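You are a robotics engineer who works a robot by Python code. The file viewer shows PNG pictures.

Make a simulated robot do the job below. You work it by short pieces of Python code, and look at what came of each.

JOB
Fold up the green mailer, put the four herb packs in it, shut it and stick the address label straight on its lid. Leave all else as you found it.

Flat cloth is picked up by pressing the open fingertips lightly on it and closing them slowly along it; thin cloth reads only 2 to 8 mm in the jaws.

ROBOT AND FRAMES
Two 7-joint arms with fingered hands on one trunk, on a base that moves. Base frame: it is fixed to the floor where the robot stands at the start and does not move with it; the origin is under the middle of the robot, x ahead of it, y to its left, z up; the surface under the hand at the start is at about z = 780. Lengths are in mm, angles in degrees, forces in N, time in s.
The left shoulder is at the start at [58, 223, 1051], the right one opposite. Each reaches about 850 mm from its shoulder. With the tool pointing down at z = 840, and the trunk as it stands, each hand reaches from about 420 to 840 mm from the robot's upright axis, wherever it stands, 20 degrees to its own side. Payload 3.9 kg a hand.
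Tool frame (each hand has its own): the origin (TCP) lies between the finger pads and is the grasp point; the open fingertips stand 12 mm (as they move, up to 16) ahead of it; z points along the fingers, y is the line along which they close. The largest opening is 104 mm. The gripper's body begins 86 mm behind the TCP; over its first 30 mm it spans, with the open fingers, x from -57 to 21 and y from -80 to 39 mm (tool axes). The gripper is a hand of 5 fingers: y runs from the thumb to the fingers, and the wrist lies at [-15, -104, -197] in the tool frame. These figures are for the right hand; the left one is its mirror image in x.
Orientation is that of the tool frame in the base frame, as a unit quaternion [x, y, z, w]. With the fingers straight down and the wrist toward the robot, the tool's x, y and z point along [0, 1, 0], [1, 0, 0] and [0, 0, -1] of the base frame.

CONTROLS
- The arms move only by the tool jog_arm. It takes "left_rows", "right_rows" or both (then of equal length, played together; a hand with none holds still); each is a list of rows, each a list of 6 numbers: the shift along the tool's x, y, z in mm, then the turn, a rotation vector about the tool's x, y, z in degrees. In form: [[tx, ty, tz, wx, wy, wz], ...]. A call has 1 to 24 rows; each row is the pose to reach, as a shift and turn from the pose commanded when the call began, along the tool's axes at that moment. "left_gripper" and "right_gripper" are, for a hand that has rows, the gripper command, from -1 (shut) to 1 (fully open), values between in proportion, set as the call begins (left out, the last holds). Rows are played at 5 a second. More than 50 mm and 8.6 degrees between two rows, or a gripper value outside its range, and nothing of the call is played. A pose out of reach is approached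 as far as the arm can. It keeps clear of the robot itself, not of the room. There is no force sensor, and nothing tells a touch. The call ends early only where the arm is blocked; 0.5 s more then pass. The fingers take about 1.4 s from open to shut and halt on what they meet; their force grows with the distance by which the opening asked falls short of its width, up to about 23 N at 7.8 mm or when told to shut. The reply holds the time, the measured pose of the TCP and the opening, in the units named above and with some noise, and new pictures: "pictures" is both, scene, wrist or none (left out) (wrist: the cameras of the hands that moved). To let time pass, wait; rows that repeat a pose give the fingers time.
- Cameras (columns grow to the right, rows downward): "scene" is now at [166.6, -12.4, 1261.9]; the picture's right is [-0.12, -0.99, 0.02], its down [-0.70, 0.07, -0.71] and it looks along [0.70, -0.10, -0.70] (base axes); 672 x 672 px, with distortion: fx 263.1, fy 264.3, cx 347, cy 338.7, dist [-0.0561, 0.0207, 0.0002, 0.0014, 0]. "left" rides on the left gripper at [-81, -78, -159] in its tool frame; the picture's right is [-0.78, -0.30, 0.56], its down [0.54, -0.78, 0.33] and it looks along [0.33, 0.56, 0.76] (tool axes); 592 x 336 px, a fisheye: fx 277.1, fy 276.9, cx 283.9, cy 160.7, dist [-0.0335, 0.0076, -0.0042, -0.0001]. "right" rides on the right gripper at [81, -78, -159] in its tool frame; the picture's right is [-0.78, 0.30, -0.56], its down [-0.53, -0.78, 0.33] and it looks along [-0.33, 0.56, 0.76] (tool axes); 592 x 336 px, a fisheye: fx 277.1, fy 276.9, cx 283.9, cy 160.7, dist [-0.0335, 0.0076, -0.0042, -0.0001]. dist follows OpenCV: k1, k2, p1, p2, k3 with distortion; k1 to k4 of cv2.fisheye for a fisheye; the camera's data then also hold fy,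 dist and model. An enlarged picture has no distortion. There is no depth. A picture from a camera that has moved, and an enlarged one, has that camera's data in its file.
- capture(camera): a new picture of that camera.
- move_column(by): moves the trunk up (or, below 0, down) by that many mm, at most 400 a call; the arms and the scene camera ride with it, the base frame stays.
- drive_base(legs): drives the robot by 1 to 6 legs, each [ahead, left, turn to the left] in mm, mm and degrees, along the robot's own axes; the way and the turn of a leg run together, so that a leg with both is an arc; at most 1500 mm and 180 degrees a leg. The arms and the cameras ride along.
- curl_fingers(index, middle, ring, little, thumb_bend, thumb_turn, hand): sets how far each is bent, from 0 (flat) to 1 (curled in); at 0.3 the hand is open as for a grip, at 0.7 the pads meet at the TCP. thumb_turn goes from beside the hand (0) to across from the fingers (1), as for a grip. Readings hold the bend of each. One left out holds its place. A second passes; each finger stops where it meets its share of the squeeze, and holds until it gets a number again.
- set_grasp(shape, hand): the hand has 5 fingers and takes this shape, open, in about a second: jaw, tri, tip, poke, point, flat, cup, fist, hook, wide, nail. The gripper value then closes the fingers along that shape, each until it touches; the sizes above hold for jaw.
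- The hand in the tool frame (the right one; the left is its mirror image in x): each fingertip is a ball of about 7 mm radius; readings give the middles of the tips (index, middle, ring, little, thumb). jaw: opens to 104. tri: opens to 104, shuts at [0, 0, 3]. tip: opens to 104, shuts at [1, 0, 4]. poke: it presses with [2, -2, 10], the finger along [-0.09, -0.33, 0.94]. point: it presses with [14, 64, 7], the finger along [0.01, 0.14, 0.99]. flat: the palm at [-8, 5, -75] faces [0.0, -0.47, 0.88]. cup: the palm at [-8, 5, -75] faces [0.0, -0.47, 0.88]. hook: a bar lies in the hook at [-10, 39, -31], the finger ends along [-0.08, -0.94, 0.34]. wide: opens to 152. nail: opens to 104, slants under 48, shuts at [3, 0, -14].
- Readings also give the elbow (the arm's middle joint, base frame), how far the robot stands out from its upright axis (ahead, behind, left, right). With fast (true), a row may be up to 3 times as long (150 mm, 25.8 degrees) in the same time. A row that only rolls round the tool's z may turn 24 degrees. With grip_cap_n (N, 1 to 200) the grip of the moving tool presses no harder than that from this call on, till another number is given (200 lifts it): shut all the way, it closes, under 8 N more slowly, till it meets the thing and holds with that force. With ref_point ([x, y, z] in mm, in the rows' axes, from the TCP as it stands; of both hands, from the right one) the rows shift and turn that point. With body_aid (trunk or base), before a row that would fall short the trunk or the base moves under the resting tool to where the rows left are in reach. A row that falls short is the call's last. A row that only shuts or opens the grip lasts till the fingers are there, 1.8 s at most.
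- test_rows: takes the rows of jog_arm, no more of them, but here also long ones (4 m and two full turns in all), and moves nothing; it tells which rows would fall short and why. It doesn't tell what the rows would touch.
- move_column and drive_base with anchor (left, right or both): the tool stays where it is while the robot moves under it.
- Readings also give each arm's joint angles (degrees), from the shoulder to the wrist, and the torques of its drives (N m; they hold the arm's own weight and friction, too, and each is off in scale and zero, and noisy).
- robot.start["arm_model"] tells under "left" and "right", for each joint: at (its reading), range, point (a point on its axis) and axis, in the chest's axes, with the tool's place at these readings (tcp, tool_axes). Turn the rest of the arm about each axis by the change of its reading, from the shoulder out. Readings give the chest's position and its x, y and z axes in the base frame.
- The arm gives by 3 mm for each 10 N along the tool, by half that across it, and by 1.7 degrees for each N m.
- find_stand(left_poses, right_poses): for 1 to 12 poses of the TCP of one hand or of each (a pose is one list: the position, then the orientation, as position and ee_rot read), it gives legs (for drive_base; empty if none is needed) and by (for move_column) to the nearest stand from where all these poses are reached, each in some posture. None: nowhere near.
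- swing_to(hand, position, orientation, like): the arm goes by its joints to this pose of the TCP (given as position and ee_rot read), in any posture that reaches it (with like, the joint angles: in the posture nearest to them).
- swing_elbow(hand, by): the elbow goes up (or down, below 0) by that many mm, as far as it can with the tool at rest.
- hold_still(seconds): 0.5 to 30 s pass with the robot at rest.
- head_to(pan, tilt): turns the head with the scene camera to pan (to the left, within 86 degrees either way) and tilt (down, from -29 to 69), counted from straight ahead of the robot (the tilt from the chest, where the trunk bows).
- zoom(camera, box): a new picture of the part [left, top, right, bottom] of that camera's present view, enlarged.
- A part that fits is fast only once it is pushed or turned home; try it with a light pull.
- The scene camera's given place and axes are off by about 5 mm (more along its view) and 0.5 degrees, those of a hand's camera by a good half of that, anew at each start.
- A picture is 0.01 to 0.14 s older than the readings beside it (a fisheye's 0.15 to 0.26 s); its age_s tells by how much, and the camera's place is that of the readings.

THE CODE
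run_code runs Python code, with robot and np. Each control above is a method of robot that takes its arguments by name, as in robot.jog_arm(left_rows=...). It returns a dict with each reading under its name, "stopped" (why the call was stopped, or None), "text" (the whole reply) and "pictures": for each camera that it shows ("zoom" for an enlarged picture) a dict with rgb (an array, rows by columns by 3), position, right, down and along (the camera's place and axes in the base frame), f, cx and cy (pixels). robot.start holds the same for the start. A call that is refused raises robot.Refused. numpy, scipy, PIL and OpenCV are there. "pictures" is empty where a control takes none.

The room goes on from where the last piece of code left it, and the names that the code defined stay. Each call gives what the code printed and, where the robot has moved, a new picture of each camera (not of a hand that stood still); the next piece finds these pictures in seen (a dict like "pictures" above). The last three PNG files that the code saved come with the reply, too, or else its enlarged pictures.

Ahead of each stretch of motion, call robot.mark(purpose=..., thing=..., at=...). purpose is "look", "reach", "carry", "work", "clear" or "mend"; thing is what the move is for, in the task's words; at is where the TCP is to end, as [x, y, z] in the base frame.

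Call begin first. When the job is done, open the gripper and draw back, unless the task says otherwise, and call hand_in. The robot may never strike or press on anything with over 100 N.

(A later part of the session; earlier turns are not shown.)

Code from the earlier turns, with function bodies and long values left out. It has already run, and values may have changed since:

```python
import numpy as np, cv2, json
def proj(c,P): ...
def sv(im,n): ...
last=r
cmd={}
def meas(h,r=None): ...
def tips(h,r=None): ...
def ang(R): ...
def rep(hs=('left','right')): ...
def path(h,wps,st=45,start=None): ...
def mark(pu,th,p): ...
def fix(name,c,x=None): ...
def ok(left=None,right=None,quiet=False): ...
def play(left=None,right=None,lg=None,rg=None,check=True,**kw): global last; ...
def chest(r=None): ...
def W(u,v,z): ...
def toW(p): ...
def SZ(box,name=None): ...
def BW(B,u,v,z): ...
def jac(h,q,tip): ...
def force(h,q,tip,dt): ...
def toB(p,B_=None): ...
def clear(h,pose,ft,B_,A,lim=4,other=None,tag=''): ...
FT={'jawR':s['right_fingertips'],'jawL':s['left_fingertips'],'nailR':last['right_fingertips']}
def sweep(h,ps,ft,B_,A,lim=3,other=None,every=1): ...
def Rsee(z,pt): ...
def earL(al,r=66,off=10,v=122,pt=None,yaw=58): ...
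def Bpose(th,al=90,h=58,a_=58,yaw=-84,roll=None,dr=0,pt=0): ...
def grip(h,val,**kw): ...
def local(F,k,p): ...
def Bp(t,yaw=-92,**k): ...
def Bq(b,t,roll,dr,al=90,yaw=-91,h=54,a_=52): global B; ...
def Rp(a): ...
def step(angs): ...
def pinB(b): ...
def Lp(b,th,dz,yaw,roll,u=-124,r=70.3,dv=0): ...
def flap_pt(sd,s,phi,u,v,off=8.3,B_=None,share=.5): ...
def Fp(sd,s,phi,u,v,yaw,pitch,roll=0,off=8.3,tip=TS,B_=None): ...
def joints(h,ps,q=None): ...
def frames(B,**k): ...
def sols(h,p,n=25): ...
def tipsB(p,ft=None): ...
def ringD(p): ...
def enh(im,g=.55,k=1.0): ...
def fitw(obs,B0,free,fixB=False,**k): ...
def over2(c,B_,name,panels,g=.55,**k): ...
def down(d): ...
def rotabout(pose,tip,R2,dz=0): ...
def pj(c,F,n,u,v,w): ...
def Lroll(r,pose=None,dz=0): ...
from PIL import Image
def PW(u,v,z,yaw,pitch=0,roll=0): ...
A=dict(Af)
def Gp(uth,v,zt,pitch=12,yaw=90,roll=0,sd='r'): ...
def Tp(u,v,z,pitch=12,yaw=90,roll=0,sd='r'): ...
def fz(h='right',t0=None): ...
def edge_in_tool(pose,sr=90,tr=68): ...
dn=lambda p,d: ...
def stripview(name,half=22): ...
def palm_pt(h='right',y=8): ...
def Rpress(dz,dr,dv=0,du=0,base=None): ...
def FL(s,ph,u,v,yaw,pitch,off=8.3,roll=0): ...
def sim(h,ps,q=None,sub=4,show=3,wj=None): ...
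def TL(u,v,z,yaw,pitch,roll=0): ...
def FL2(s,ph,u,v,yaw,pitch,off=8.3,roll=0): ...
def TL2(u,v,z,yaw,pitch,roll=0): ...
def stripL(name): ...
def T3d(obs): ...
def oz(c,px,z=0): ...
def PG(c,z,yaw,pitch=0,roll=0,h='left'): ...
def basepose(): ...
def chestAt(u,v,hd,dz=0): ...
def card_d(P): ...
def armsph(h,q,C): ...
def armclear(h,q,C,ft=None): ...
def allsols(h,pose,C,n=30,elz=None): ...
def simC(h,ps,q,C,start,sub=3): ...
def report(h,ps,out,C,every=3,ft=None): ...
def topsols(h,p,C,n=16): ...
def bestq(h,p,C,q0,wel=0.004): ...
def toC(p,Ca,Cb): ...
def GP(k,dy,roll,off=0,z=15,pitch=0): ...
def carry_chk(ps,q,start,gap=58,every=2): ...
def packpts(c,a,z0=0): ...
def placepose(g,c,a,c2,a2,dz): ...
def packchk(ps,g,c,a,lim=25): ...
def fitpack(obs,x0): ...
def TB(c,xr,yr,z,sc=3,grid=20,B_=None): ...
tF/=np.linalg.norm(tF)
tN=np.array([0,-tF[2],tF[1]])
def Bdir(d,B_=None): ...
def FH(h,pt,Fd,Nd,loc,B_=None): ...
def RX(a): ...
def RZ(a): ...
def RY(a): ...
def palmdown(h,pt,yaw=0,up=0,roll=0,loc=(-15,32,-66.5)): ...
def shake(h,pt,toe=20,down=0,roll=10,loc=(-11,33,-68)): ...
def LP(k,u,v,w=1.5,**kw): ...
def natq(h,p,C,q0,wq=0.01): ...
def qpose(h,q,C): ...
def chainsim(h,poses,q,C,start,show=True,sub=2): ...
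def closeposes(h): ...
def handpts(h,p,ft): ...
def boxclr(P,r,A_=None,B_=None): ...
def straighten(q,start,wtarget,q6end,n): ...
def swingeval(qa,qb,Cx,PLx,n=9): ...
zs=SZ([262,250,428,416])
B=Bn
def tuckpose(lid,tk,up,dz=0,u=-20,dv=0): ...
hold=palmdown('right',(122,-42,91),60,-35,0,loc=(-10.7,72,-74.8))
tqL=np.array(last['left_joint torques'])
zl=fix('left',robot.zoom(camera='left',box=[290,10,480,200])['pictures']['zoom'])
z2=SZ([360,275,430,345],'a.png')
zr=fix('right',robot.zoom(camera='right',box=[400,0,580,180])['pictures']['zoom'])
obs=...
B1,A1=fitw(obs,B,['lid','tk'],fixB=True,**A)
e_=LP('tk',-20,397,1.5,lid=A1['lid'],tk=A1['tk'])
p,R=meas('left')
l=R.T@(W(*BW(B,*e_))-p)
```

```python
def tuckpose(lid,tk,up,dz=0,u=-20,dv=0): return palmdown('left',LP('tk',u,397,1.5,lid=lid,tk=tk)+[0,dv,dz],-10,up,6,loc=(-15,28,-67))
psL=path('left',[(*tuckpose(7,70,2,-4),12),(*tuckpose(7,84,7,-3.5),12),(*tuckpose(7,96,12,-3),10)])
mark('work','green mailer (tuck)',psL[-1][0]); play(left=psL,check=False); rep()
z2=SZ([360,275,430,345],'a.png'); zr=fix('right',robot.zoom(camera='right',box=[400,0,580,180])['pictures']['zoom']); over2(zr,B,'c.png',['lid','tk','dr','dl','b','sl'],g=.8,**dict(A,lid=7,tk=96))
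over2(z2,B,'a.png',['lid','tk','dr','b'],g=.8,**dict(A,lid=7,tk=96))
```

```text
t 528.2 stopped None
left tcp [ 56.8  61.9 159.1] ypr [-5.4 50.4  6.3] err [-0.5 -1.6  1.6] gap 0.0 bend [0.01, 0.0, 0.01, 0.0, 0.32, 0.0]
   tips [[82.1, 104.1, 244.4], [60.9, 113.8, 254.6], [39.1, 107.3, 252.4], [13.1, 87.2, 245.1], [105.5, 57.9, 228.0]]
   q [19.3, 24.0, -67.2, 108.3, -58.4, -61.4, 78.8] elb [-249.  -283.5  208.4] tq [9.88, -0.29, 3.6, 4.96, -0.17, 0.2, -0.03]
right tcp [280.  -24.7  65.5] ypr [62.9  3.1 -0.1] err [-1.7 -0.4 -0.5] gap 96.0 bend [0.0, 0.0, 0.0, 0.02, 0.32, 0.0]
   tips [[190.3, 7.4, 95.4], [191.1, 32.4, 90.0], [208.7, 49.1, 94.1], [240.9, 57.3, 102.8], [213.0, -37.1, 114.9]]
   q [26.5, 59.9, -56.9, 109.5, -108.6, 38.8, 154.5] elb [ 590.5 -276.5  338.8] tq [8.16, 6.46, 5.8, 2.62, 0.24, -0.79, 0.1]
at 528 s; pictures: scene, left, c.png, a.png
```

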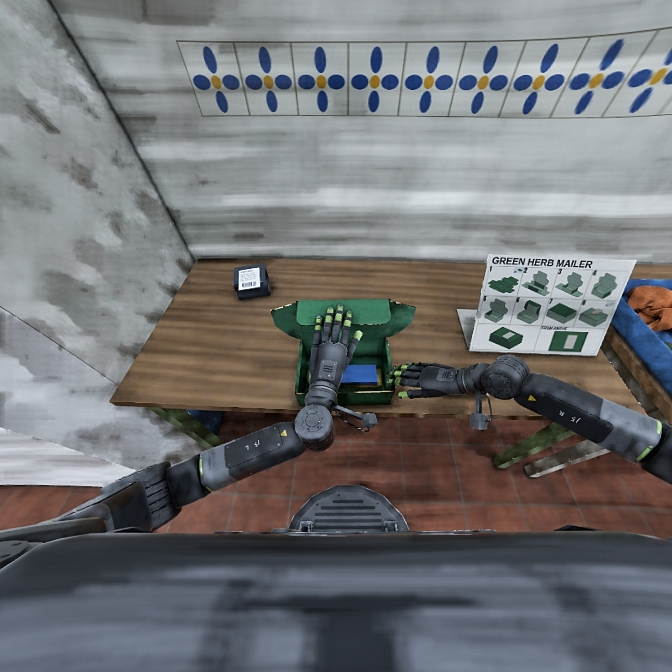

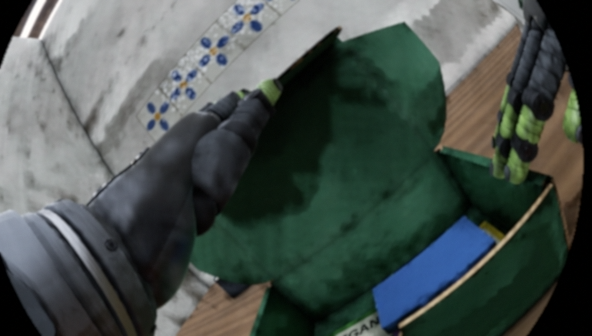

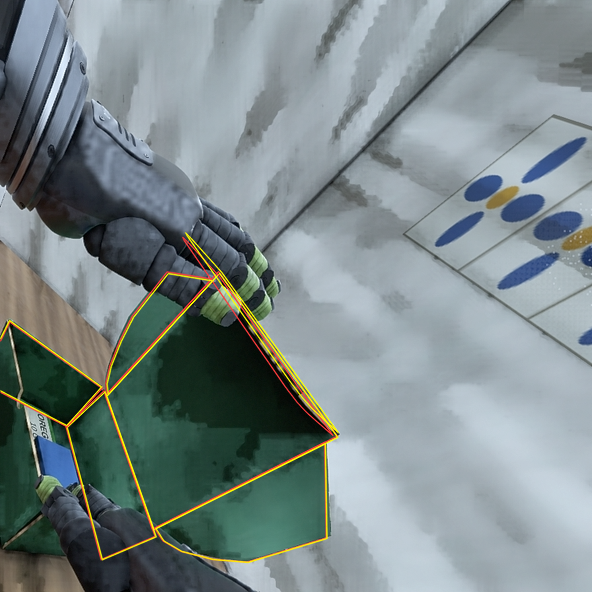

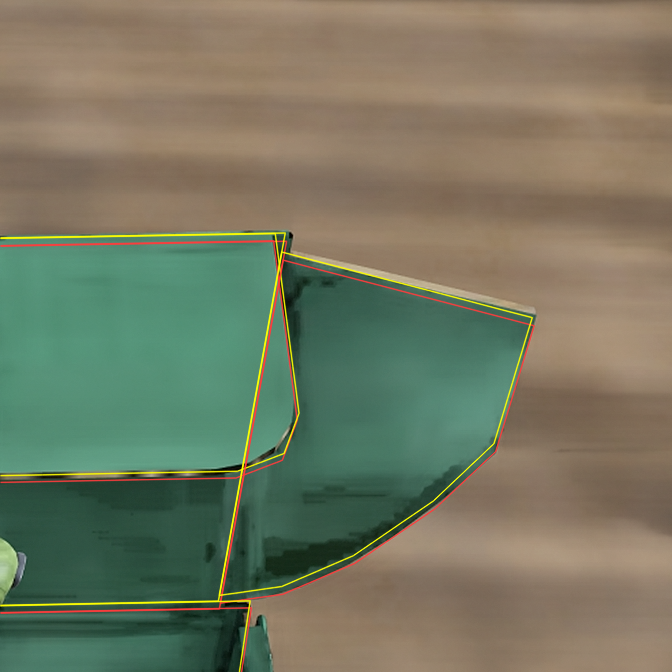

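```python
def rdy(h):
    sg=1 if h=='right' else -1
    return shake(h,LP('dr' if sg>0 else 'dl',sg*205,284)+[0,-55,0],20,0,10,loc=(12,22,-69.5))
cur=cmd['left']
psL=path('left',[(*tuckpose(5,78,8,2),15),(*tuckpose(3,55,4,4,-20,-8),20),(*tuckpose(3,50,2,12,-60,-60),35),(palmdown('left',(-160,-10,270),-10,0,-35)),rdy('left')])
psR=path('right',[(hold[0]+Bdir((10,-5,25)),hold[1],12),palmdown('right',(175,-20,160),45,-20,-25,loc=(-10.7,72,-74.8)),rdy('right')])
print(ang(rdy('left')[1]),ang(psL[-8][1]),ang(rdy('right')[1]),ang(psR[-8][1]))
At=dict(A,lid=3,tk=60)
sweep('left',psL[5:],FT['flatL'],B,At,lim=12); sweep('right',psR[2:],FT['flatR'],B,At,lim=12); print(ok(psL,psR),len(psL),len(psR))
for h,ps in (('left',psL),('right',psR)):
    out=simC(h,ps,np.array(last[h+'_joint angles']),chest(),cmd[h],2); print(h,[o[0].round().astype(int).tolist() for o in out[::4]],out[-1][0].round(),max(e for _,e in out))
```

```text
[-16.9  37.8 -80. ] [ -7.   38.2 -28.2] [23.1 37.8 80. ] [34.3 20.9 35.6]
12 [-72.  53. 187.] middleT-dl:5 middleD-dl:11
13 [-78.  61. 179.] indexT-dl:7 middleT-dl:8 middleD-dl:9
12 [236.  53. 167.] middleT-dr:12
13 [229.  65. 173.] middleT-dr:4 middleD-dr:10
14 [221.  78. 179.] middleT-dr:2 middleD-dr:4 indexT-dr:7 middleM-dr:11 ringT-dr:12
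True 19 17
left [[20, 24, -66, 110, -53, -62, 75], [27, 24, -63, 119, -34, -70, 60], [18, 39, -56, 134, -28, -66, 72], [4, 50, -41, 133, -26, -43, 103], [-2, 46, -27, 113, -20, -7, 124]] [ -0.  41. -26. 100. -14.  10. 130.] 0.0018549438721021036
right [[27, 61, -56, 111, -107, 40, 154], [23, 67, -53, 113, -97, 32, 160], [12, 69, -45, 112, -74, 17, 159], [3, 53, -30, 104, -53, 18, 154], [1, 36, -23, 99, -44, 13, 157]] [  1.  36. -23.  99. -44.  13. 157.] 0.005383155491628975
at 528 s; pictures: scene
```

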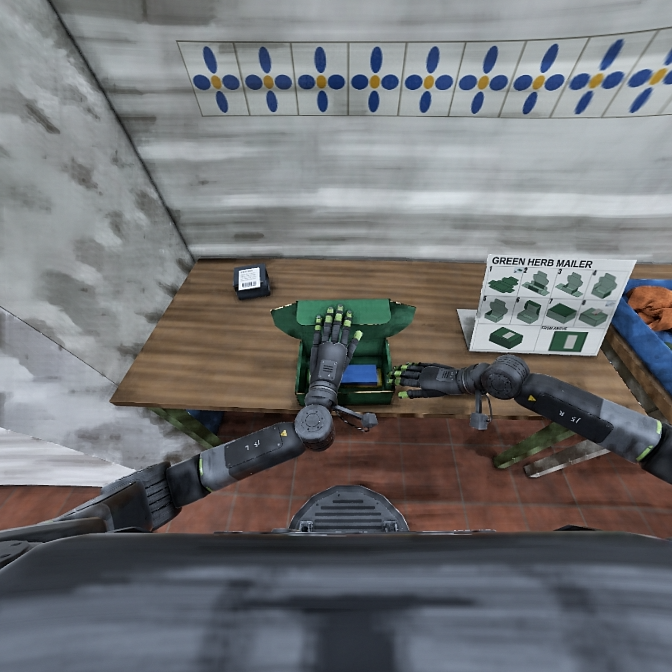

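```python
def rdy(h):
    sg=1 if h=='right' else -1
    return shake(h,LP('dr' if sg>0 else 'dl',sg*220,284)+[0,-66,0],20,0,10,loc=(12,22,-69.5))
psL=path('left',[(*tuckpose(5,78,8,2),15),(*tuckpose(3,55,4,4,-20,-8),20),(*tuckpose(3,50,2,12,-60,-60),35),(palmdown('left',(-170,-20,270),-10,0,-35)),rdy('left')])
psR=path('right',[(hold[0]+Bdir((10,-5,25)),hold[1],12),palmdown('right',(185,-25,160),45,-20,-25,loc=(-10.7,72,-74.8)),rdy('right')])
psR=[cmd['right']]*2+psR
At=dict(A,lid=6,tk=60); sweep('left',psL[6:],FT['flatL'],B,At,lim=10); sweep('right',psR[4:],FT['flatR'],B,At,lim=10)
mark('reach','green mailer (dust flaps)',rdy('left')[0]); play(left=psL,right=psR); rep()
z1=SZ([265,265,345,345],'a.png'); z2=SZ([345,265,425,345],'b.png'); z3=SZ([288,330,403,415],'c.png')
```

```text
t 533.2 stopped None
left tcp [-91.8  50.3 178.2] ypr [-16.6  37.7 -80. ] err [ 1.   0.7 -0.9] gap 0.0 bend [0.0, 0.0, 0.01, 0.0, 0.32, 0.0]
   tips [[-147.0, 129.6, 203.2], [-149.8, 142.2, 181.3], [-153.6, 133.7, 160.5], [-160.5, 110.3, 137.1], [-148.0, 84.5, 231.2]]
   q [-4.1, 42.1, -21.9, 101.7, -18.8, 11.4, 135.1] elb [-341.5 -394.7  246.3] tq [9.38, 9.81, 4.66, 5.87, 0.17, 0.68, -0.17]
right tcp [236.5  67.9 179.9] ypr [24.1 39.1 79.9] err [-0.5  0.4  0.8] gap 96.0 bend [0.0, 0.0, 0.0, 0.02, 0.32, 0.0]
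   tips [[282.2, 152.8, 206.0], [282.6, 166.0, 184.1], [288.6, 158.9, 161.3], [295.6, 134.3, 138.3], [288.4, 107.1, 233.3]]
   q [-2.1, 39.2, -21.7, 100.6, -34.8, 13.0, 149.3] elb [ 519.  -356.   236.7] tq [6.24, 6.85, 4.44, 4.56, 0.05, 0.49, -0.14]
at 533 s; pictures: scene, right, left, a.png, b.png, c.png
```

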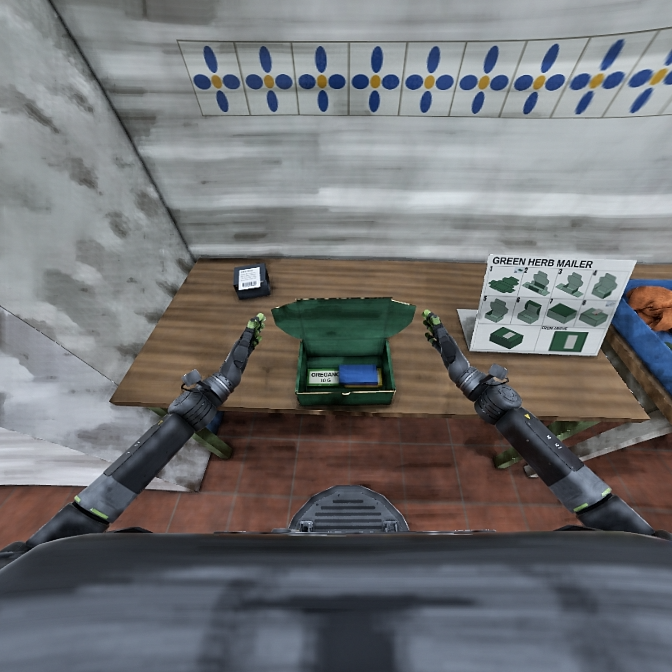

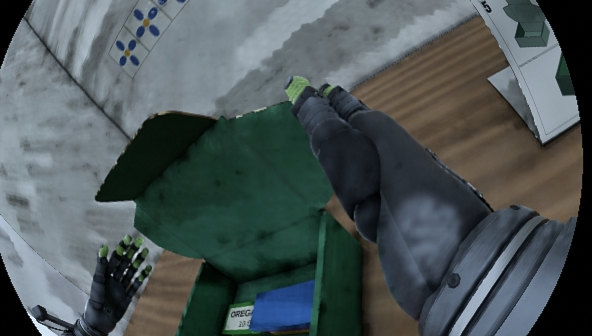

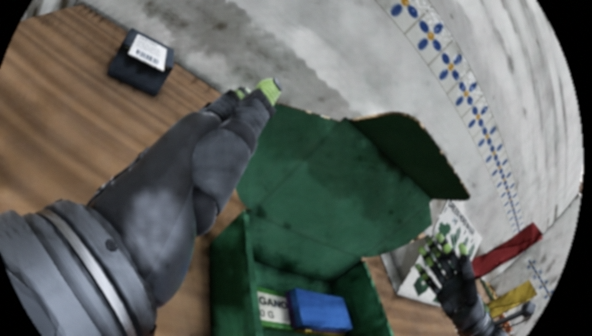

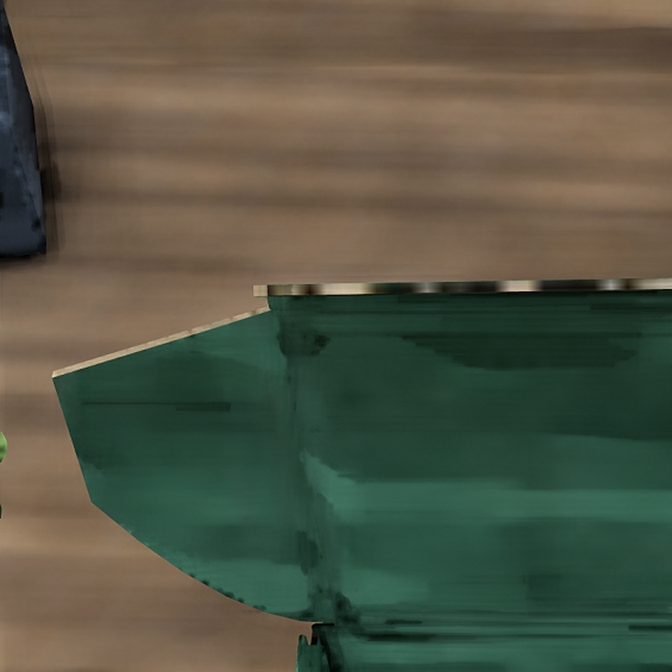

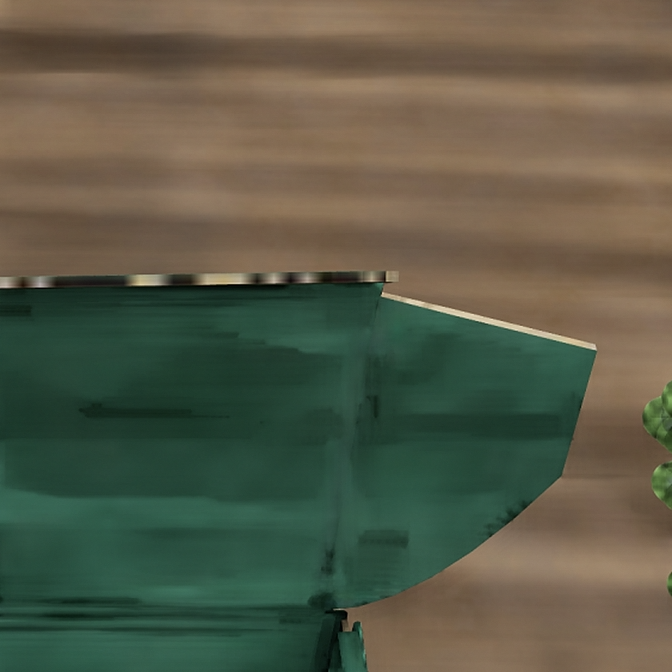

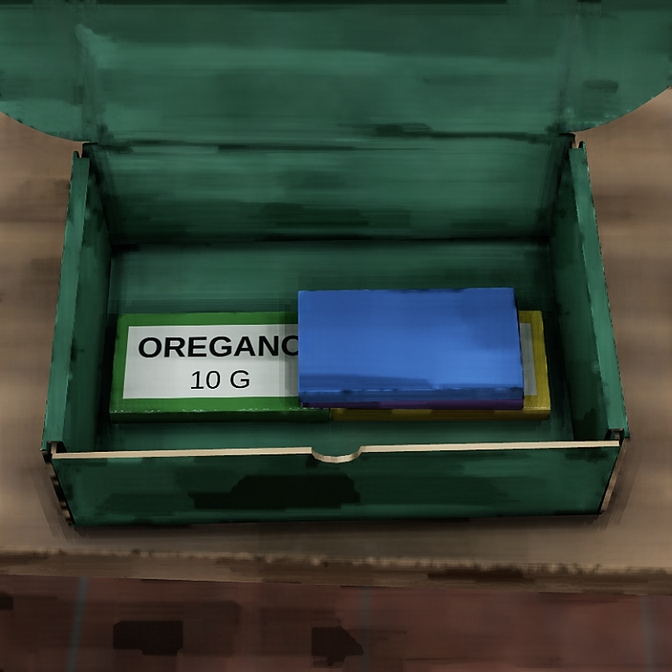

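```python
obs=[(z1,'dl',-188,289,3,(53,378)),(z1,'dl',-188,236,3,(92,502)),(z2,'dr',188,289,3,(596,351)),(z2,'dr',188,236,3,(562,477)),(z3,'f',-126,-162.5,0,(52,459)),(z3,'f',126,-162.5,0,(620,446)),(z3,'f',-126,-81.5,0,(75,527)),(z3,'f',126,-81.5,0,(600,516)),(z1,'tk',-96,397,1.5,(300,290)),(z2,'tk',96,397,1.5,(345,277)),(z1,'lid',-116,316,3,(269,311)),(z2,'lid',116,316,3,(382,297))]
Bn,An=fitw(obs,B,['lid','tk'],**dict(A,lid=4,tk=46))
zr=fix('right',robot.zoom(camera='right',box=[70,90,310,330])['pictures']['zoom']); over2(zr,Bn,'a.png',['lid','tk','dl','b','sl'],g=.7,**An)
zl=fix('left',robot.zoom(camera='left',box=[270,90,510,330])['pictures']['zoom']); over2(zl,Bn,'b.png',['lid','tk','dr','b','sr'],g=.7,**An)
for nm,c,h in (('a.png',zr,'left'),('b.png',zl,'right')):
    im=np.array(Image.open(nm)); p,R=meas(h)
    for t in np.array(last[h+'_fingertips']):
        uv=proj(c,p+R@t)[0]; cv2.circle(im,(int(uv[0]),int(uv[1])),2,(0,255,255),-1)
    Image.fromarray(im).resize((888,888)).save(nm)
print(last['left_fingertips'],last['right_fingertips'])
```

```text
B [71.5 66.5  3.2] {'lid': 5.0, 'tk': 47.1} res mm [1.  2.9 2.  1.8 1.  0.6 0.7 1.7 0.2 1.6 2.1 2.6]
[[-11.4, 95.8, -25.4], [11.2, 106.2, -20.4], [31.9, 97.4, -24.1], [54.9, 75.6, -35.7], [-41.1, 57.2, -46.6]] [[12.3, 96.0, -24.8], [-10.3, 106.4, -18.8], [-33.2, 98.5, -23.3], [-55.2, 74.1, -33.3], [41.5, 56.6, -46.5]]
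at 533 s; pictures: a.png, b.png
```

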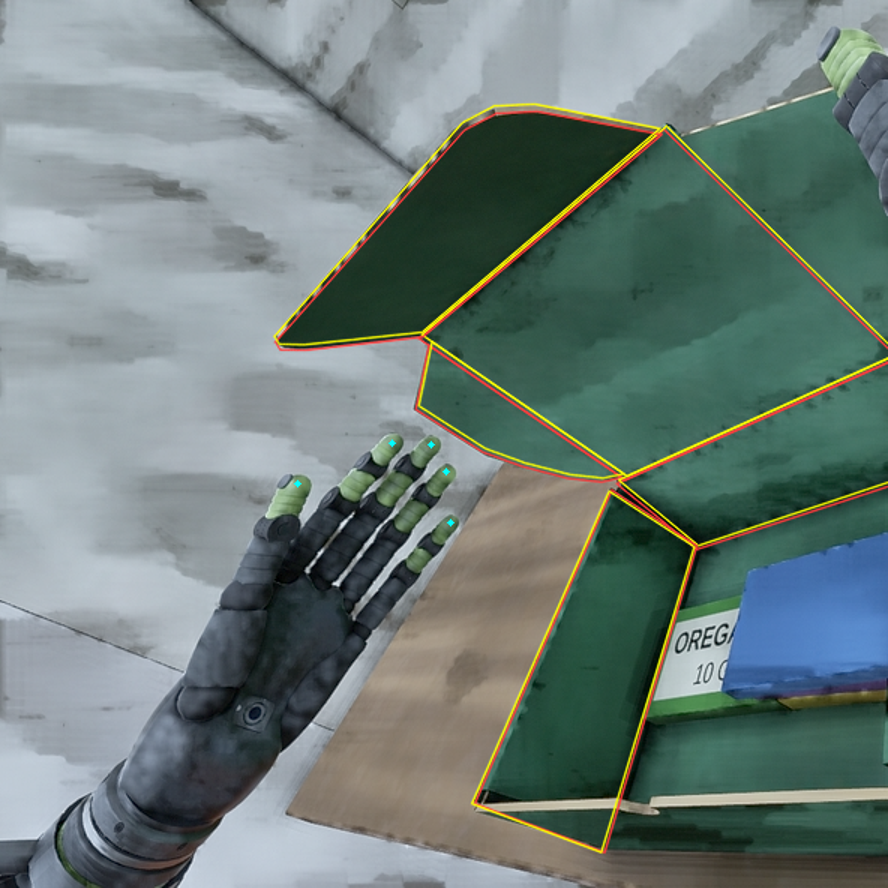

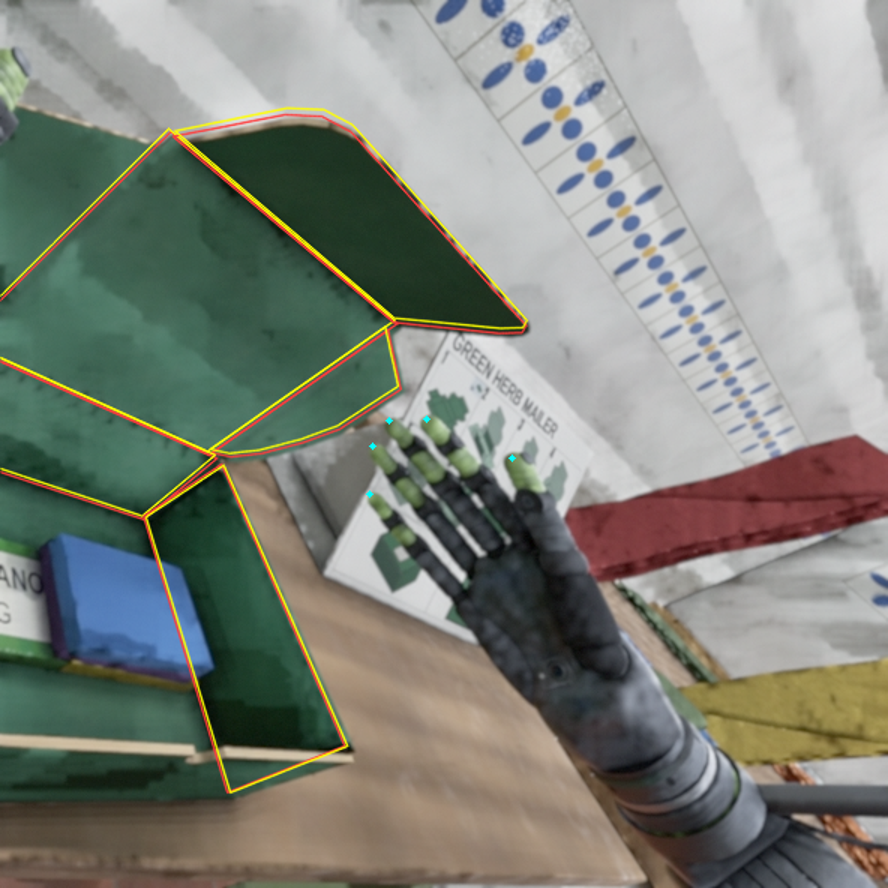

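```python
B=Bn; A.update(An); FT['flatL']=np.array(last['left_fingertips']); FT['flatR']=np.array(last['right_fingertips'])
SG={'left':-1,'right':1}; DK={'left':'dl','right':'dr'}
def edgepose(h,al,inw=0,fwd=0,toe=20,roll=10):
    sg=SG[h]; return shake(h,LP(DK[h],sg*188,282,1.0,**{DK[h]:al})+[-sg*inw,-fwd,0],toe,0,roll,loc=(12,24,-69))
def tippose(h,al,lid,inw=0,toe=28,roll=22,down=0,d=35,r=282):
    sg=SG[h]; return shake(h,LP(DK[h],sg*(116+d),r,-7,lid=lid,**{DK[h]:al})+[-sg*inw,0,0],toe,down,roll,loc=(12,60.5,-78.5))
for h in ('left','right'):
    ft=FT['flat'+h[0].upper()]
    ps=path(h,[(*edgepose(h,0,-22,-4),25),(*edgepose(h,0,-4,-3),9)]); sweep(h,ps,ft,B,A,lim=6)
    for al in (0,25,45,60): clear(h,edgepose(h,al),ft,B,dict(A,**{DK[h]:al}),lim=5,tag=f'{h} e{al}')
    for al,toe,roll in ((72,22,13),(82,25,18),(92,28,22)): clear(h,tippose(h,al,5,0,toe,roll),ft,B,dict(A,**{DK[h]:al}),lim=5,tag=f'{h} t{al}')
    print(toW(edgepose(h,60)[0]),toW(tippose(h,72,5,0,22,13)[0]),toW(tippose(h,92,5)[0]))
    for lid in (15,25,35,45,55,61): clear(h,tippose(h,92,lid,down=lid/6),ft,B,dict(A,lid=lid,**{DK[h]:92}),lim=8,tag=f'{h} lid{lid}')
    chainsim(h,[edgepose(h,0),edgepose(h,60),tippose(h,92,5),tippose(h,92,35,down=6),tippose(h,92,61,down=10)],np.array(last[h+'_joint angles']),chest(),cmd[h])
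```

```text
5 [-69. 108. 178.] thumbD-dl:6 thumbP-dl:6
left e0 middleP-dl:4 middleM-dl:4
left e25 middleP-dl:4 middleM-dl:4 indexM-dl:5
left e45 middleP-dl:3 middleM-dl:3 indexM-dl:5
left e60 middleP-dl:3 middleM-dl:3 indexM-dl:5
left t72 indexT-dl:0 indexD-dl:2 indexM-dl:4
left t82 indexT-dl:1 indexD-dl:3
left t92 indexT-dl:1 middleT-dl:4 indexD-dl:5
[-26.2  44.4 178.5] [-16.2  37.7 172.6] [-18.1  31.3 161.4]
left lid15 indexT-dl:1 middleT-dl:4 indexD-dl:5 middleD-dl:7
left lid25 indexT-dl:1 middleT-dl:5 indexD-dl:5 middleD-dl:7
left lid35 indexT-dl:1 middleT-dl:5 indexD-dl:5 middleD-dl:7
left lid45 indexT-dl:1 indexD-dl:5 middleT-dl:5 middleD-dl:8
left lid55 indexT-dl:1 ringT-tl:4 ringT-sl:4 indexD-dl:5 middleT-dl:5 ringD-sl:6 ringD-tl:6 middleD-dl:8
left lid61 ringT-sl:-0 indexT-dl:1 ringT-tl:1 ringD-sl:2 ringT-fl:3 ringD-tl:4 indexD-dl:5 ringD-fl:5 ringM-sl:5
   [-65. 105. 178.] [9, 38, -31, 93, -20, 9, 137] el [-324. -339.  234.] mg 35 err 0.0 minq6 9 step 7
   [-26.  44. 178.] [-2, 36, -28, 105, -23, 3, 133] el [-312. -390.  220.] mg 35 err 0.0 minq6 3 step 6
   [-18.  31. 161.] [3, 42, -35, 104, -26, 6, 130] el [-340. -369.  242.] mg 39 err 0.0 minq6 3 step 4
   [-15. -28. 137.] [-7, 44, -33, 111, -26, 3, 130] el [-349. -413.  250.] mg 33 err 0.0 minq6 3 step 5
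   [-13. -59.  96.] [-13, 42, -32, 108, -27, 6, 128] el [-337. -439.  243.] mg 33 err 0.0 minq6 3 step 3
right e0 middleP-dr:3 middleM-dr:3 indexM-dr:4
right e25 middleP-dr:3 middleM-dr:3 indexM-dr:3
right e45 middleP-dr:3 middleM-dr:3 indexM-dr:3
right e60 middleP-dr:2 middleM-dr:2 indexM-dr:3
right t72 indexT-dr:-0 indexD-dr:1 indexM-dr:3 middleM-dr:4 middleD-dr:4 middleP-dr:5
right t82 indexT-dr:-0 indexD-dr:2 middleT-dr:5
right t92 indexT-dr:-0 middleT-dr:2 indexD-dr:4
[171.   55.5 178.5] [161.8  47.7 172.6] [164.4  41.5 161.4]
right lid15 indexT-dr:-0 middleT-dr:3 indexD-dr:4 middleD-dr:5
right lid25 indexT-dr:-0 middleT-dr:3 indexD-dr:4 middleD-dr:6
right lid35 indexT-dr:-0 middleT-dr:3 indexD-dr:4 middleD-dr:6
right lid45 indexT-dr:-0 middleT-dr:3 indexD-dr:4 middleD-dr:6
right lid55 indexT-dr:-0 ringT-sr:3 ringT-tr:3 middleT-dr:3 indexD-dr:4 ringD-sr:5 ringD-tr:6 middleD-dr:6
right lid61 ringT-sr:-0 indexT-dr:-0 ringT-tr:2 ringD-sr:2 ringT-fr:3 middleT-dr:3 ringD-tr:4 indexD-dr:4 ringD-fr:5
   [203. 120. 178.] [11, 35, -31, 91, -36, 11, 152] el [ 496. -301.  228.] mg 20 err 0.0 minq6 11 step 7
   [171.  55. 178.] [1, 35, -30, 104, -38, 4, 149] el [ 497. -349.  219.] mg 20 err 0.0 minq6 4 step 7
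   [164.  41. 161.] [5, 40, -35, 102, -43, 8, 146] el [ 518. -330.  237.] mg 23 err 0.0 minq6 4 step 3
   [168. -18. 137.] [-4, 44, -36, 109, -42, 5, 146] el [ 536. -369.  248.] mg 26 err 0.0 minq6 5 step 5
   [169. -49.  96.] [-11, 41, -33, 106, -43, 8, 144] el [ 524. -399.  239.] mg 26 err 0.0 minq6 5 step 3
at 533 s; pictures: none, as the robot has not moved
```

```python
P_={h:path(h,[(*edgepose(h,0,-20,-4),25),(*edgepose(h,0,0,-2),10),(*edgepose(h,0,4.5,3),8),(*edgepose(h,0,9,9),5),(*edgepose(h,0,13,16),5)]) for h in SG}
mark('work','green mailer (dust flaps)',P_['left'][-1][0]); play(left=P_['left'],right=P_['right'],check=False); rep()
def look3(Ax,B_=None,pan=('lid','tk','dr','dl','sr','sl','f')):
    global zs,zr,zl
    b=B if B_ is None else B_
    zs=SZ([262,270,428,420]); over2(zs,b,'a.png',pan,g=.8,**Ax)
    zr=fix('right',robot.zoom(camera='right',box=[40,56,320,336])['pictures']['zoom']); over2(zr,b,'b.png',pan,g=.7,**Ax)
    zl=fix('left',robot.zoom(camera='left',box=[250,56,530,336])['pictures']['zoom']); over2(zl,b,'c.png',pan,g=.7,**Ax)
look3(dict(A,dl=15,dr=15))
```

```text
t 535.9 stopped None
left tcp [-55.6  92.5 177.5] ypr [-15.5  37.4 -80.3] err [-4.3  2.8 -0.3] gap 0.0 bend [0.0, 0.0, 0.01, 0.0, 0.32, 0.0]
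   tips [[-114.4, 173.2, 201.8], [-114.8, 183.7, 180.1], [-118.4, 175.1, 159.3], [-124.8, 151.6, 136.0], [-112.5, 126.1, 230.1]]
   q [5.9, 37.2, -29.6, 96.9, -18.6, 6.3, 133.9] elb [-319.3 -348.8  227.5] tq [10.95, 2.87, 2.19, 8.34, -0.16, 1.99, -0.48]
right tcp [194.3 106.  177.3] ypr [22.7 38.5 80.1] err [ 3.4  2.7 -0.5] gap 0.0 bend [0.0, 0.0, 0.0, 0.02, 0.32, 0.0]
   tips [[243.9, 192.0, 202.3], [241.9, 203.4, 181.1], [247.8, 196.1, 158.3], [254.3, 171.4, 135.3], [246.9, 144.6, 230.5]]
   q [7.5, 34.7, -29.9, 95.2, -34.5, 7.9, 148.3] elb [ 491.1 -313.2  222.3] tq [7.83, 1.21, 0.65, 7.07, -0.37, 2.22, -0.45]
at 536 s; pictures: scene, right, left, a.png, b.png, c.png
```

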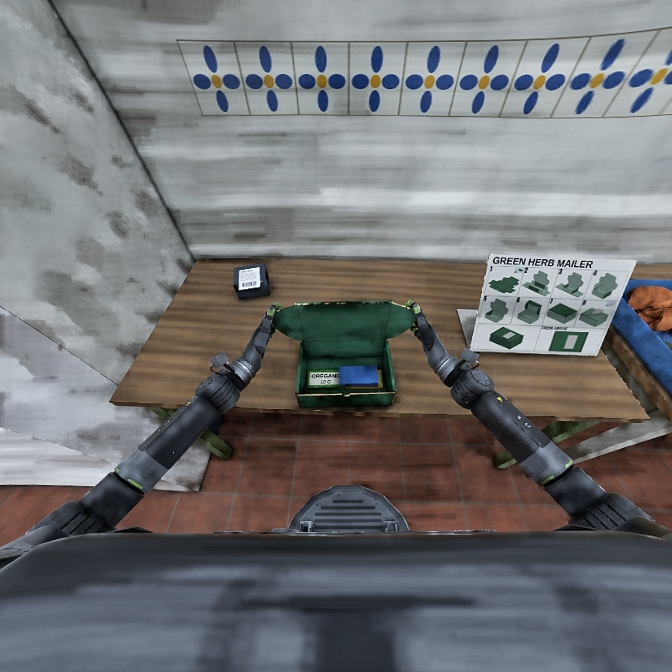

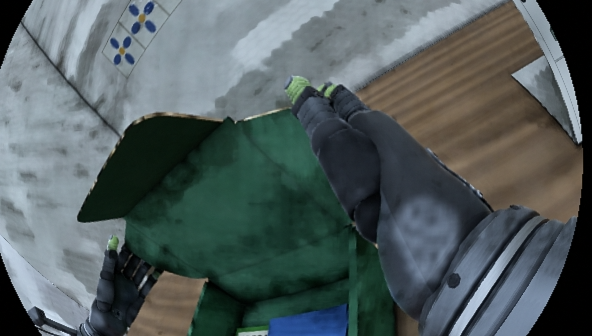

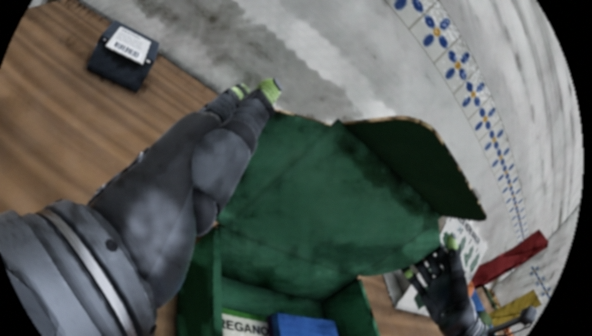

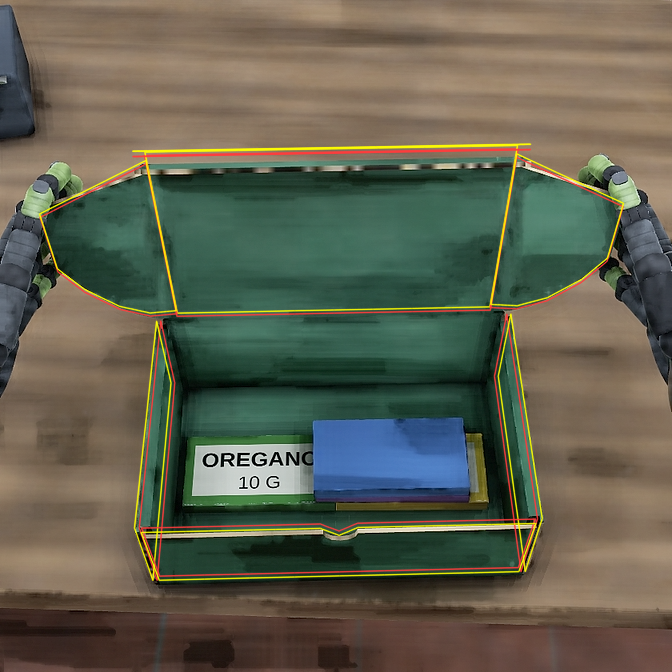

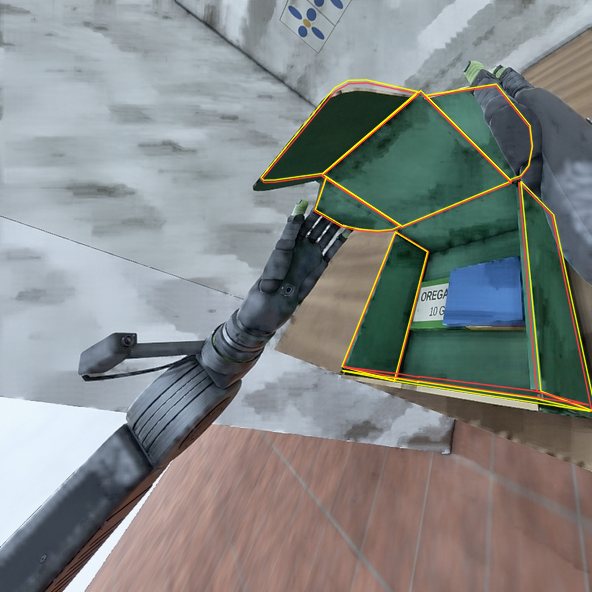

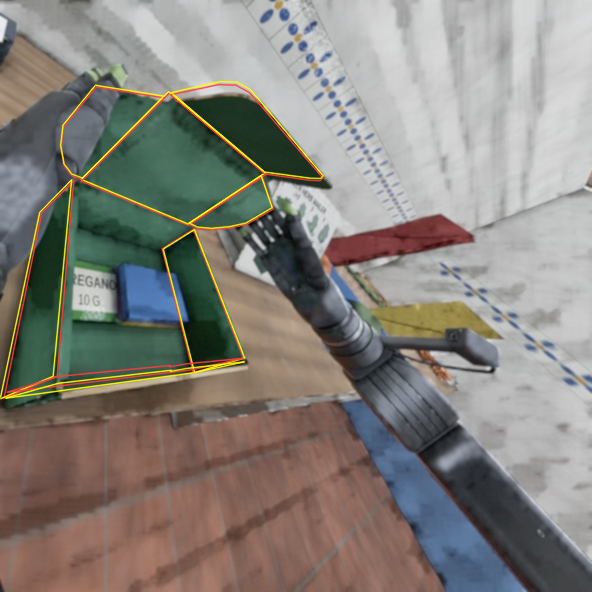

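```python
tq0L=np.array([9.38,9.81,4.66,5.87,0.17,0.68,-0.17]); tq0R=np.array([6.24,6.85,4.44,4.56,0.05,0.49,-0.14])
def loads():
    out=[]
    for h,t0 in (('left',tq0L),('right',tq0R)):
        d=np.array(last[h+'_joint torques'])-t0; e=toB(toW(meas(h)[0]))[0]-toB(toW(cmd[h][0]))[0]; out.append((round(np.hypot(d[5],d[4])/0.23,1),e.round(1).tolist()))
    return out
for inw,fwd in ((17,19),(21,22),(25,25)):
    P_={h:path(h,[(*edgepose(h,0,inw,fwd),3)]) for h in SG}; mark('work','green mailer (dust flaps)',P_['left'][-1][0]); play(left=P_['left'],right=P_['right'],check=False); L=loads(); print(inw,L)
    if L[0][0]+L[1][0]<11: break
look3(dict(A,dl=25,dr=25))
```

```text
17 [(np.float64(5.0), [-3.1, 1.9, -0.5]), (np.float64(6.0), [3.9, 1.5, -0.0])]
21 [(np.float64(1.9), [0.5, 2.1, 0.9]), (np.float64(2.7), [0.0, -0.9, 2.0])]
at 538 s; pictures: scene, right, left, a.png, b.png, c.png
```

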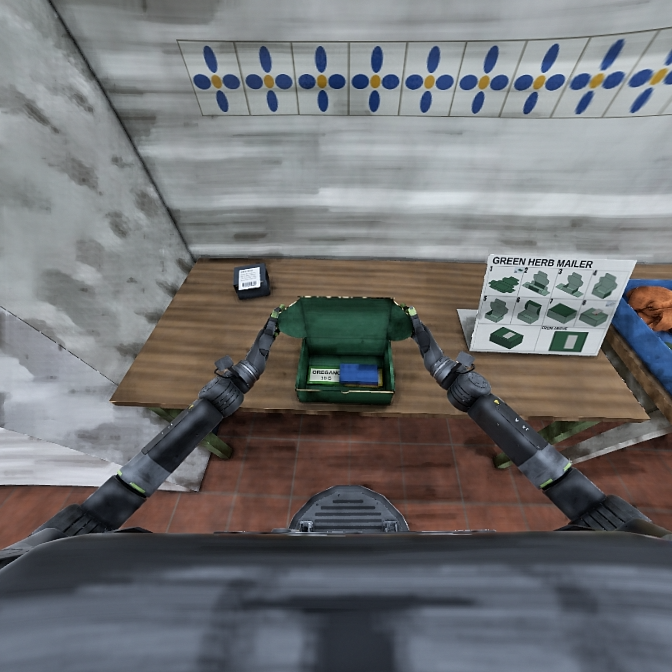

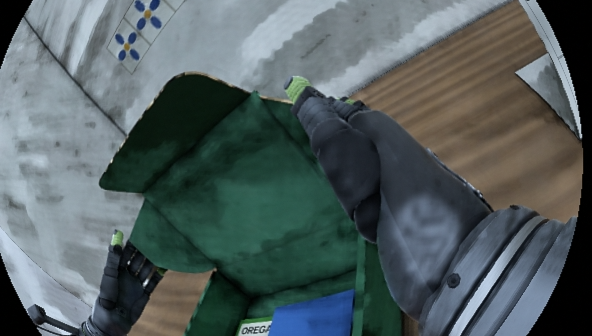

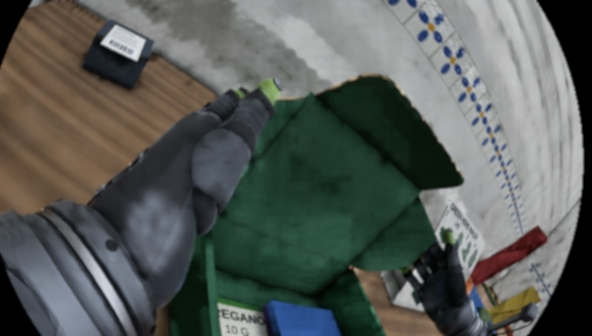

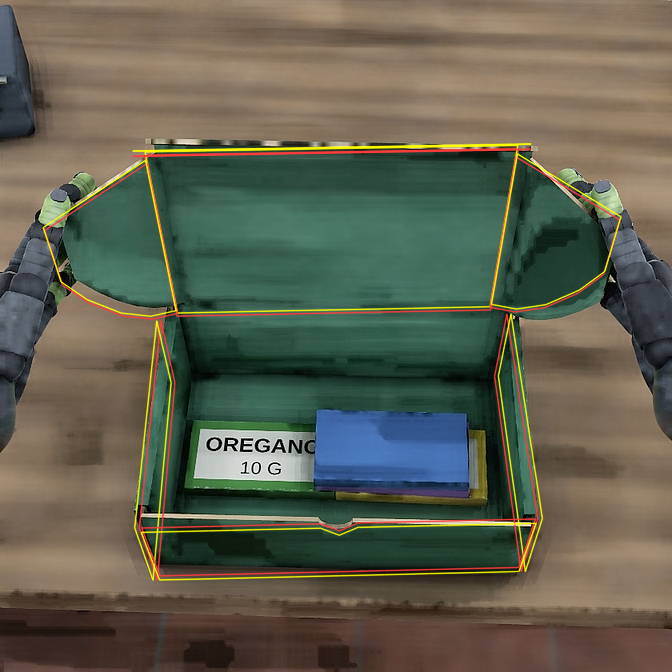

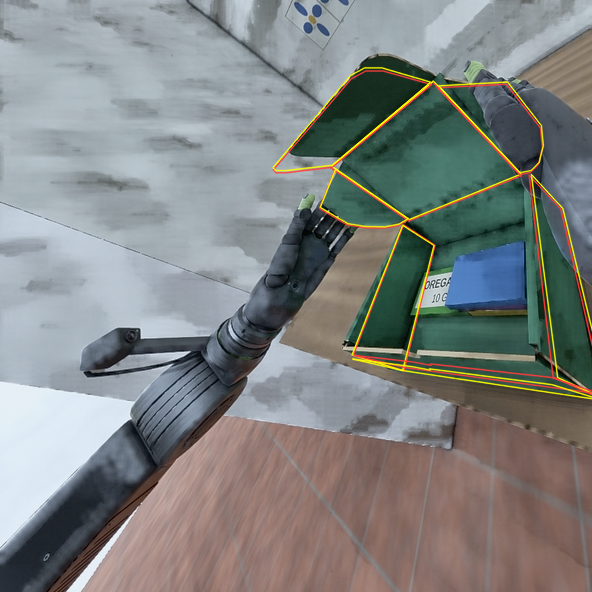

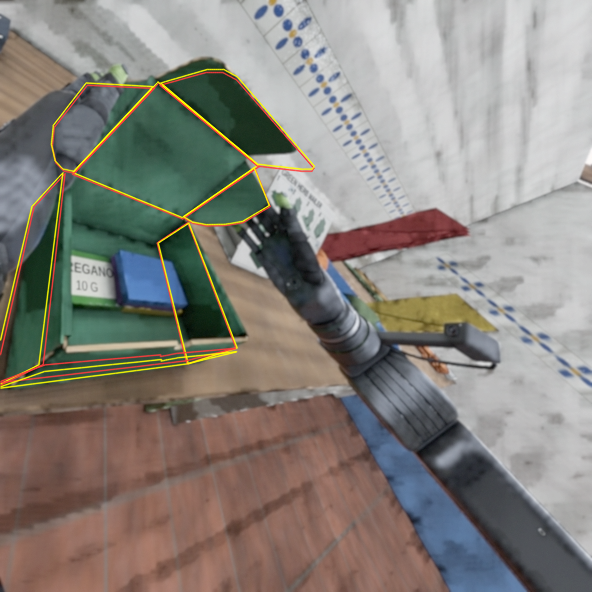

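```python
z1=SZ([265,280,345,360],'a.png'); z2=SZ([345,280,425,360],'b.png'); z3=SZ([288,330,403,415],'c.png')
```

```text
at 538 s; pictures: a.png, b.png, c.png
```

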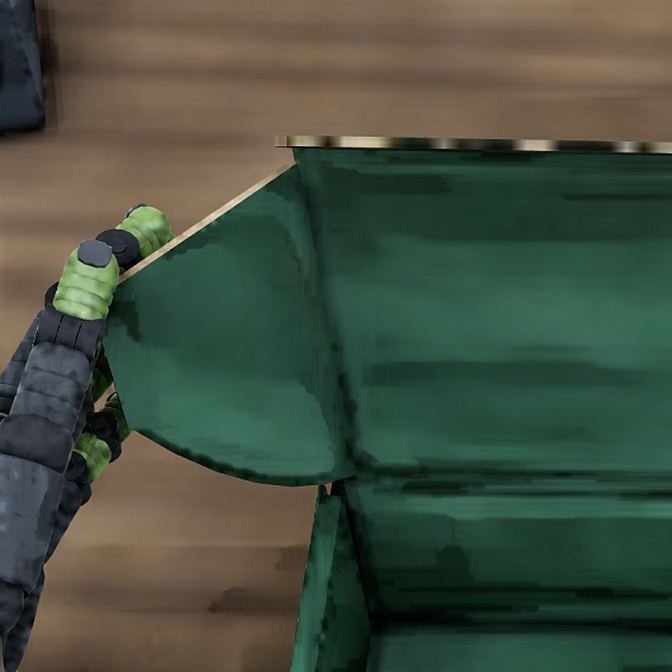

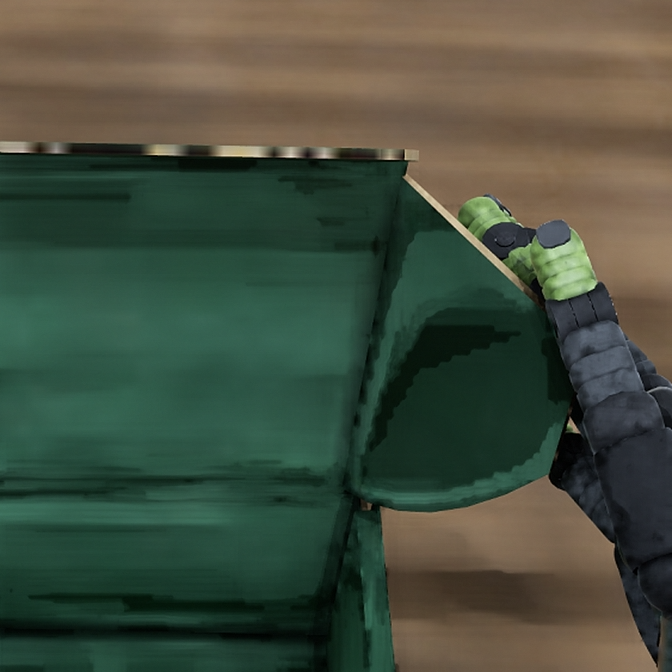

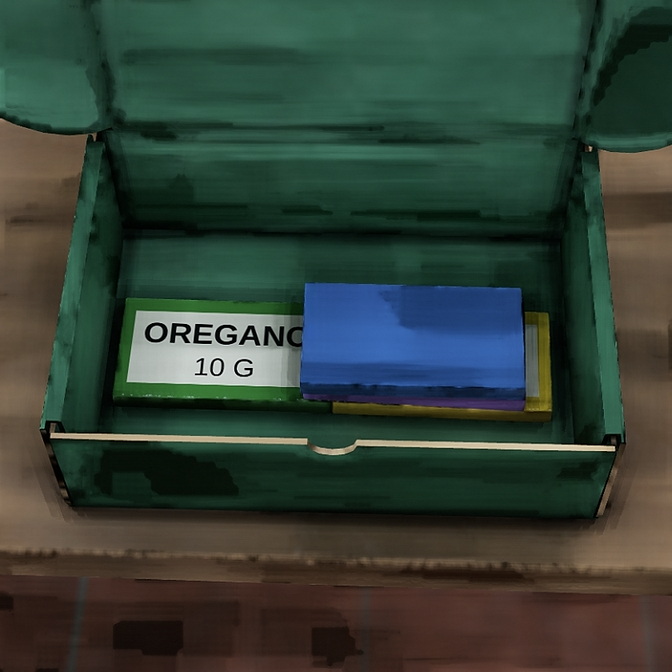

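```python
obs=[(z1,'dl',-188,236,3,(131,429)),(z2,'dr',188,236,3,(548,476)),(z3,'f',-126,-162.5,0,(50,439)),(z3,'f',126,-162.5,0,(616,451)),(z3,'f',-126,-81.5,0,(74,508)),(z3,'f',126,-81.5,0,(596,519)),(z1,'lid',-116,316,3,(297,163)),(z2,'lid',116,316,3,(405,178)),(z1,'tk',-110,388,1.5,(280,142)),(z2,'tk',110,388,1.5,(414,155)),(z3,'sl',-210,83,0,(88,134)),(z3,'sr',210,83,0,(598,149))]
Bn,An=fitw(obs,B,['lid','dl','dr','tk'],**dict(A,dl=40,dr=45))
for h in SG:
    clear(h,meas(h),np.array(last[h+'_fingertips']),Bn,An,lim=6,tag=h)
    e_=LP(DK[h],SG[h]*188,282,1,**An); p,R=meas(h); l=R.T@(W(*BW(Bn,*e_))-p); print('  edge in hand',l[0].round(1),(l@tF).round(1),(l@tN).round(1),last[h+'_bend'])
look3(An,Bn)
```

```text
B [73.8 70.8  0.3] {'lid': 5.5, 'dl': 32.2, 'dr': 41.6, 'tk': 46.0} res mm [1.2 1.3 0.7 0.9 0.5 1.1 1.6 1.9 1.5 0.8 1.4 0.9]
left middleM-dl:1 middleP-dl:1 indexP-dl:1 indexM-dl:1 ringP-dl:2 ringM-dl:2
  edge in hand -10.5 16.7 -71.5 [0.01, 0.0, 0.01, 0.0, 0.32, 0.0]
right thumbD-dr:-2 thumbP-dr:-1 indexP-dr:1 middleP-dr:3
  edge in hand 10.5 -6.3 -65.6 [0.02, 0.0, 0.0, 0.02, 0.32, 0.0]
at 538 s; pictures: a.png, b.png, c.png
```

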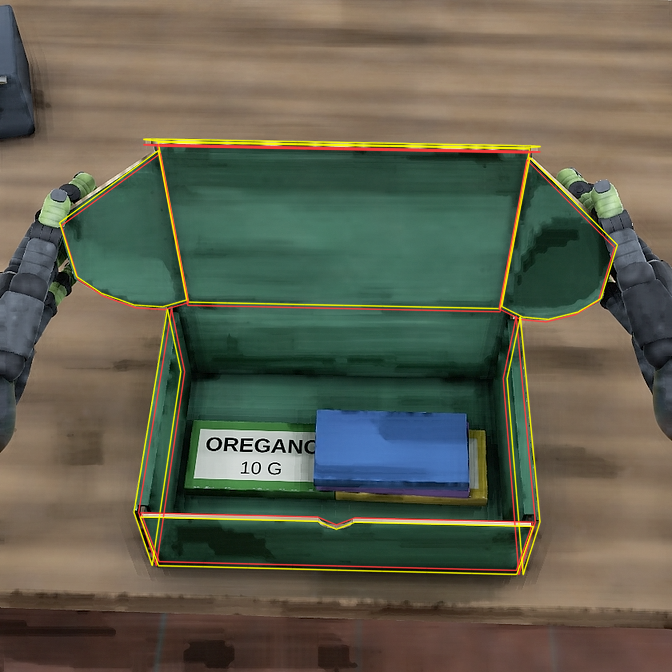

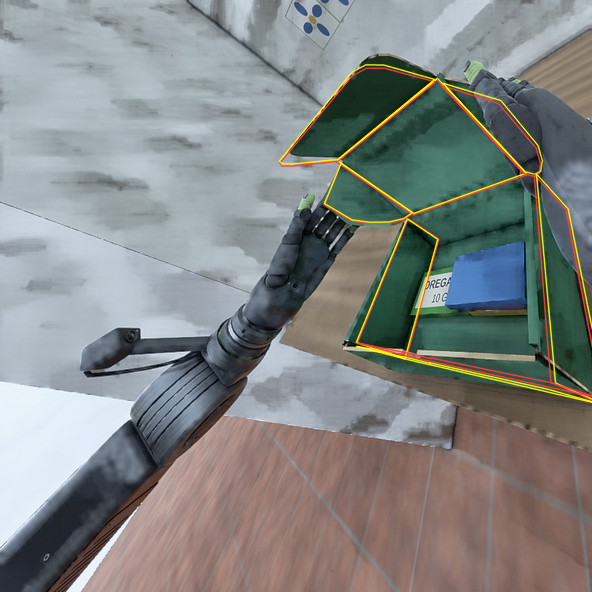

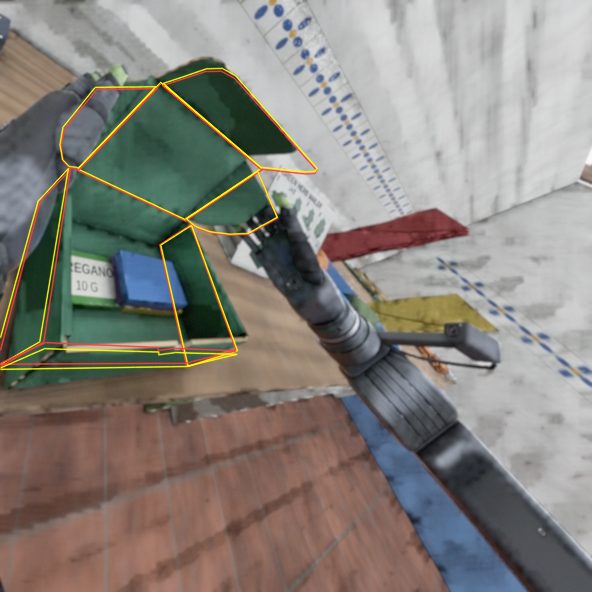

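```python
zr=fix('right',robot.zoom(camera='right',box=[90,66,360,336])['pictures']['zoom']); zl=fix('left',robot.zoom(camera='left',box=[200,66,470,336])['pictures']['zoom'])
Image.fromarray(enh(zr['rgb'],.7)).resize((1184,1184),Image.BICUBIC).save('b.png'); Image.fromarray(enh(zl['rgb'],.7)).resize((1184,1184),Image.BICUBIC).save('c.png')
```

```text
at 538 s; pictures: b.png, c.png
```

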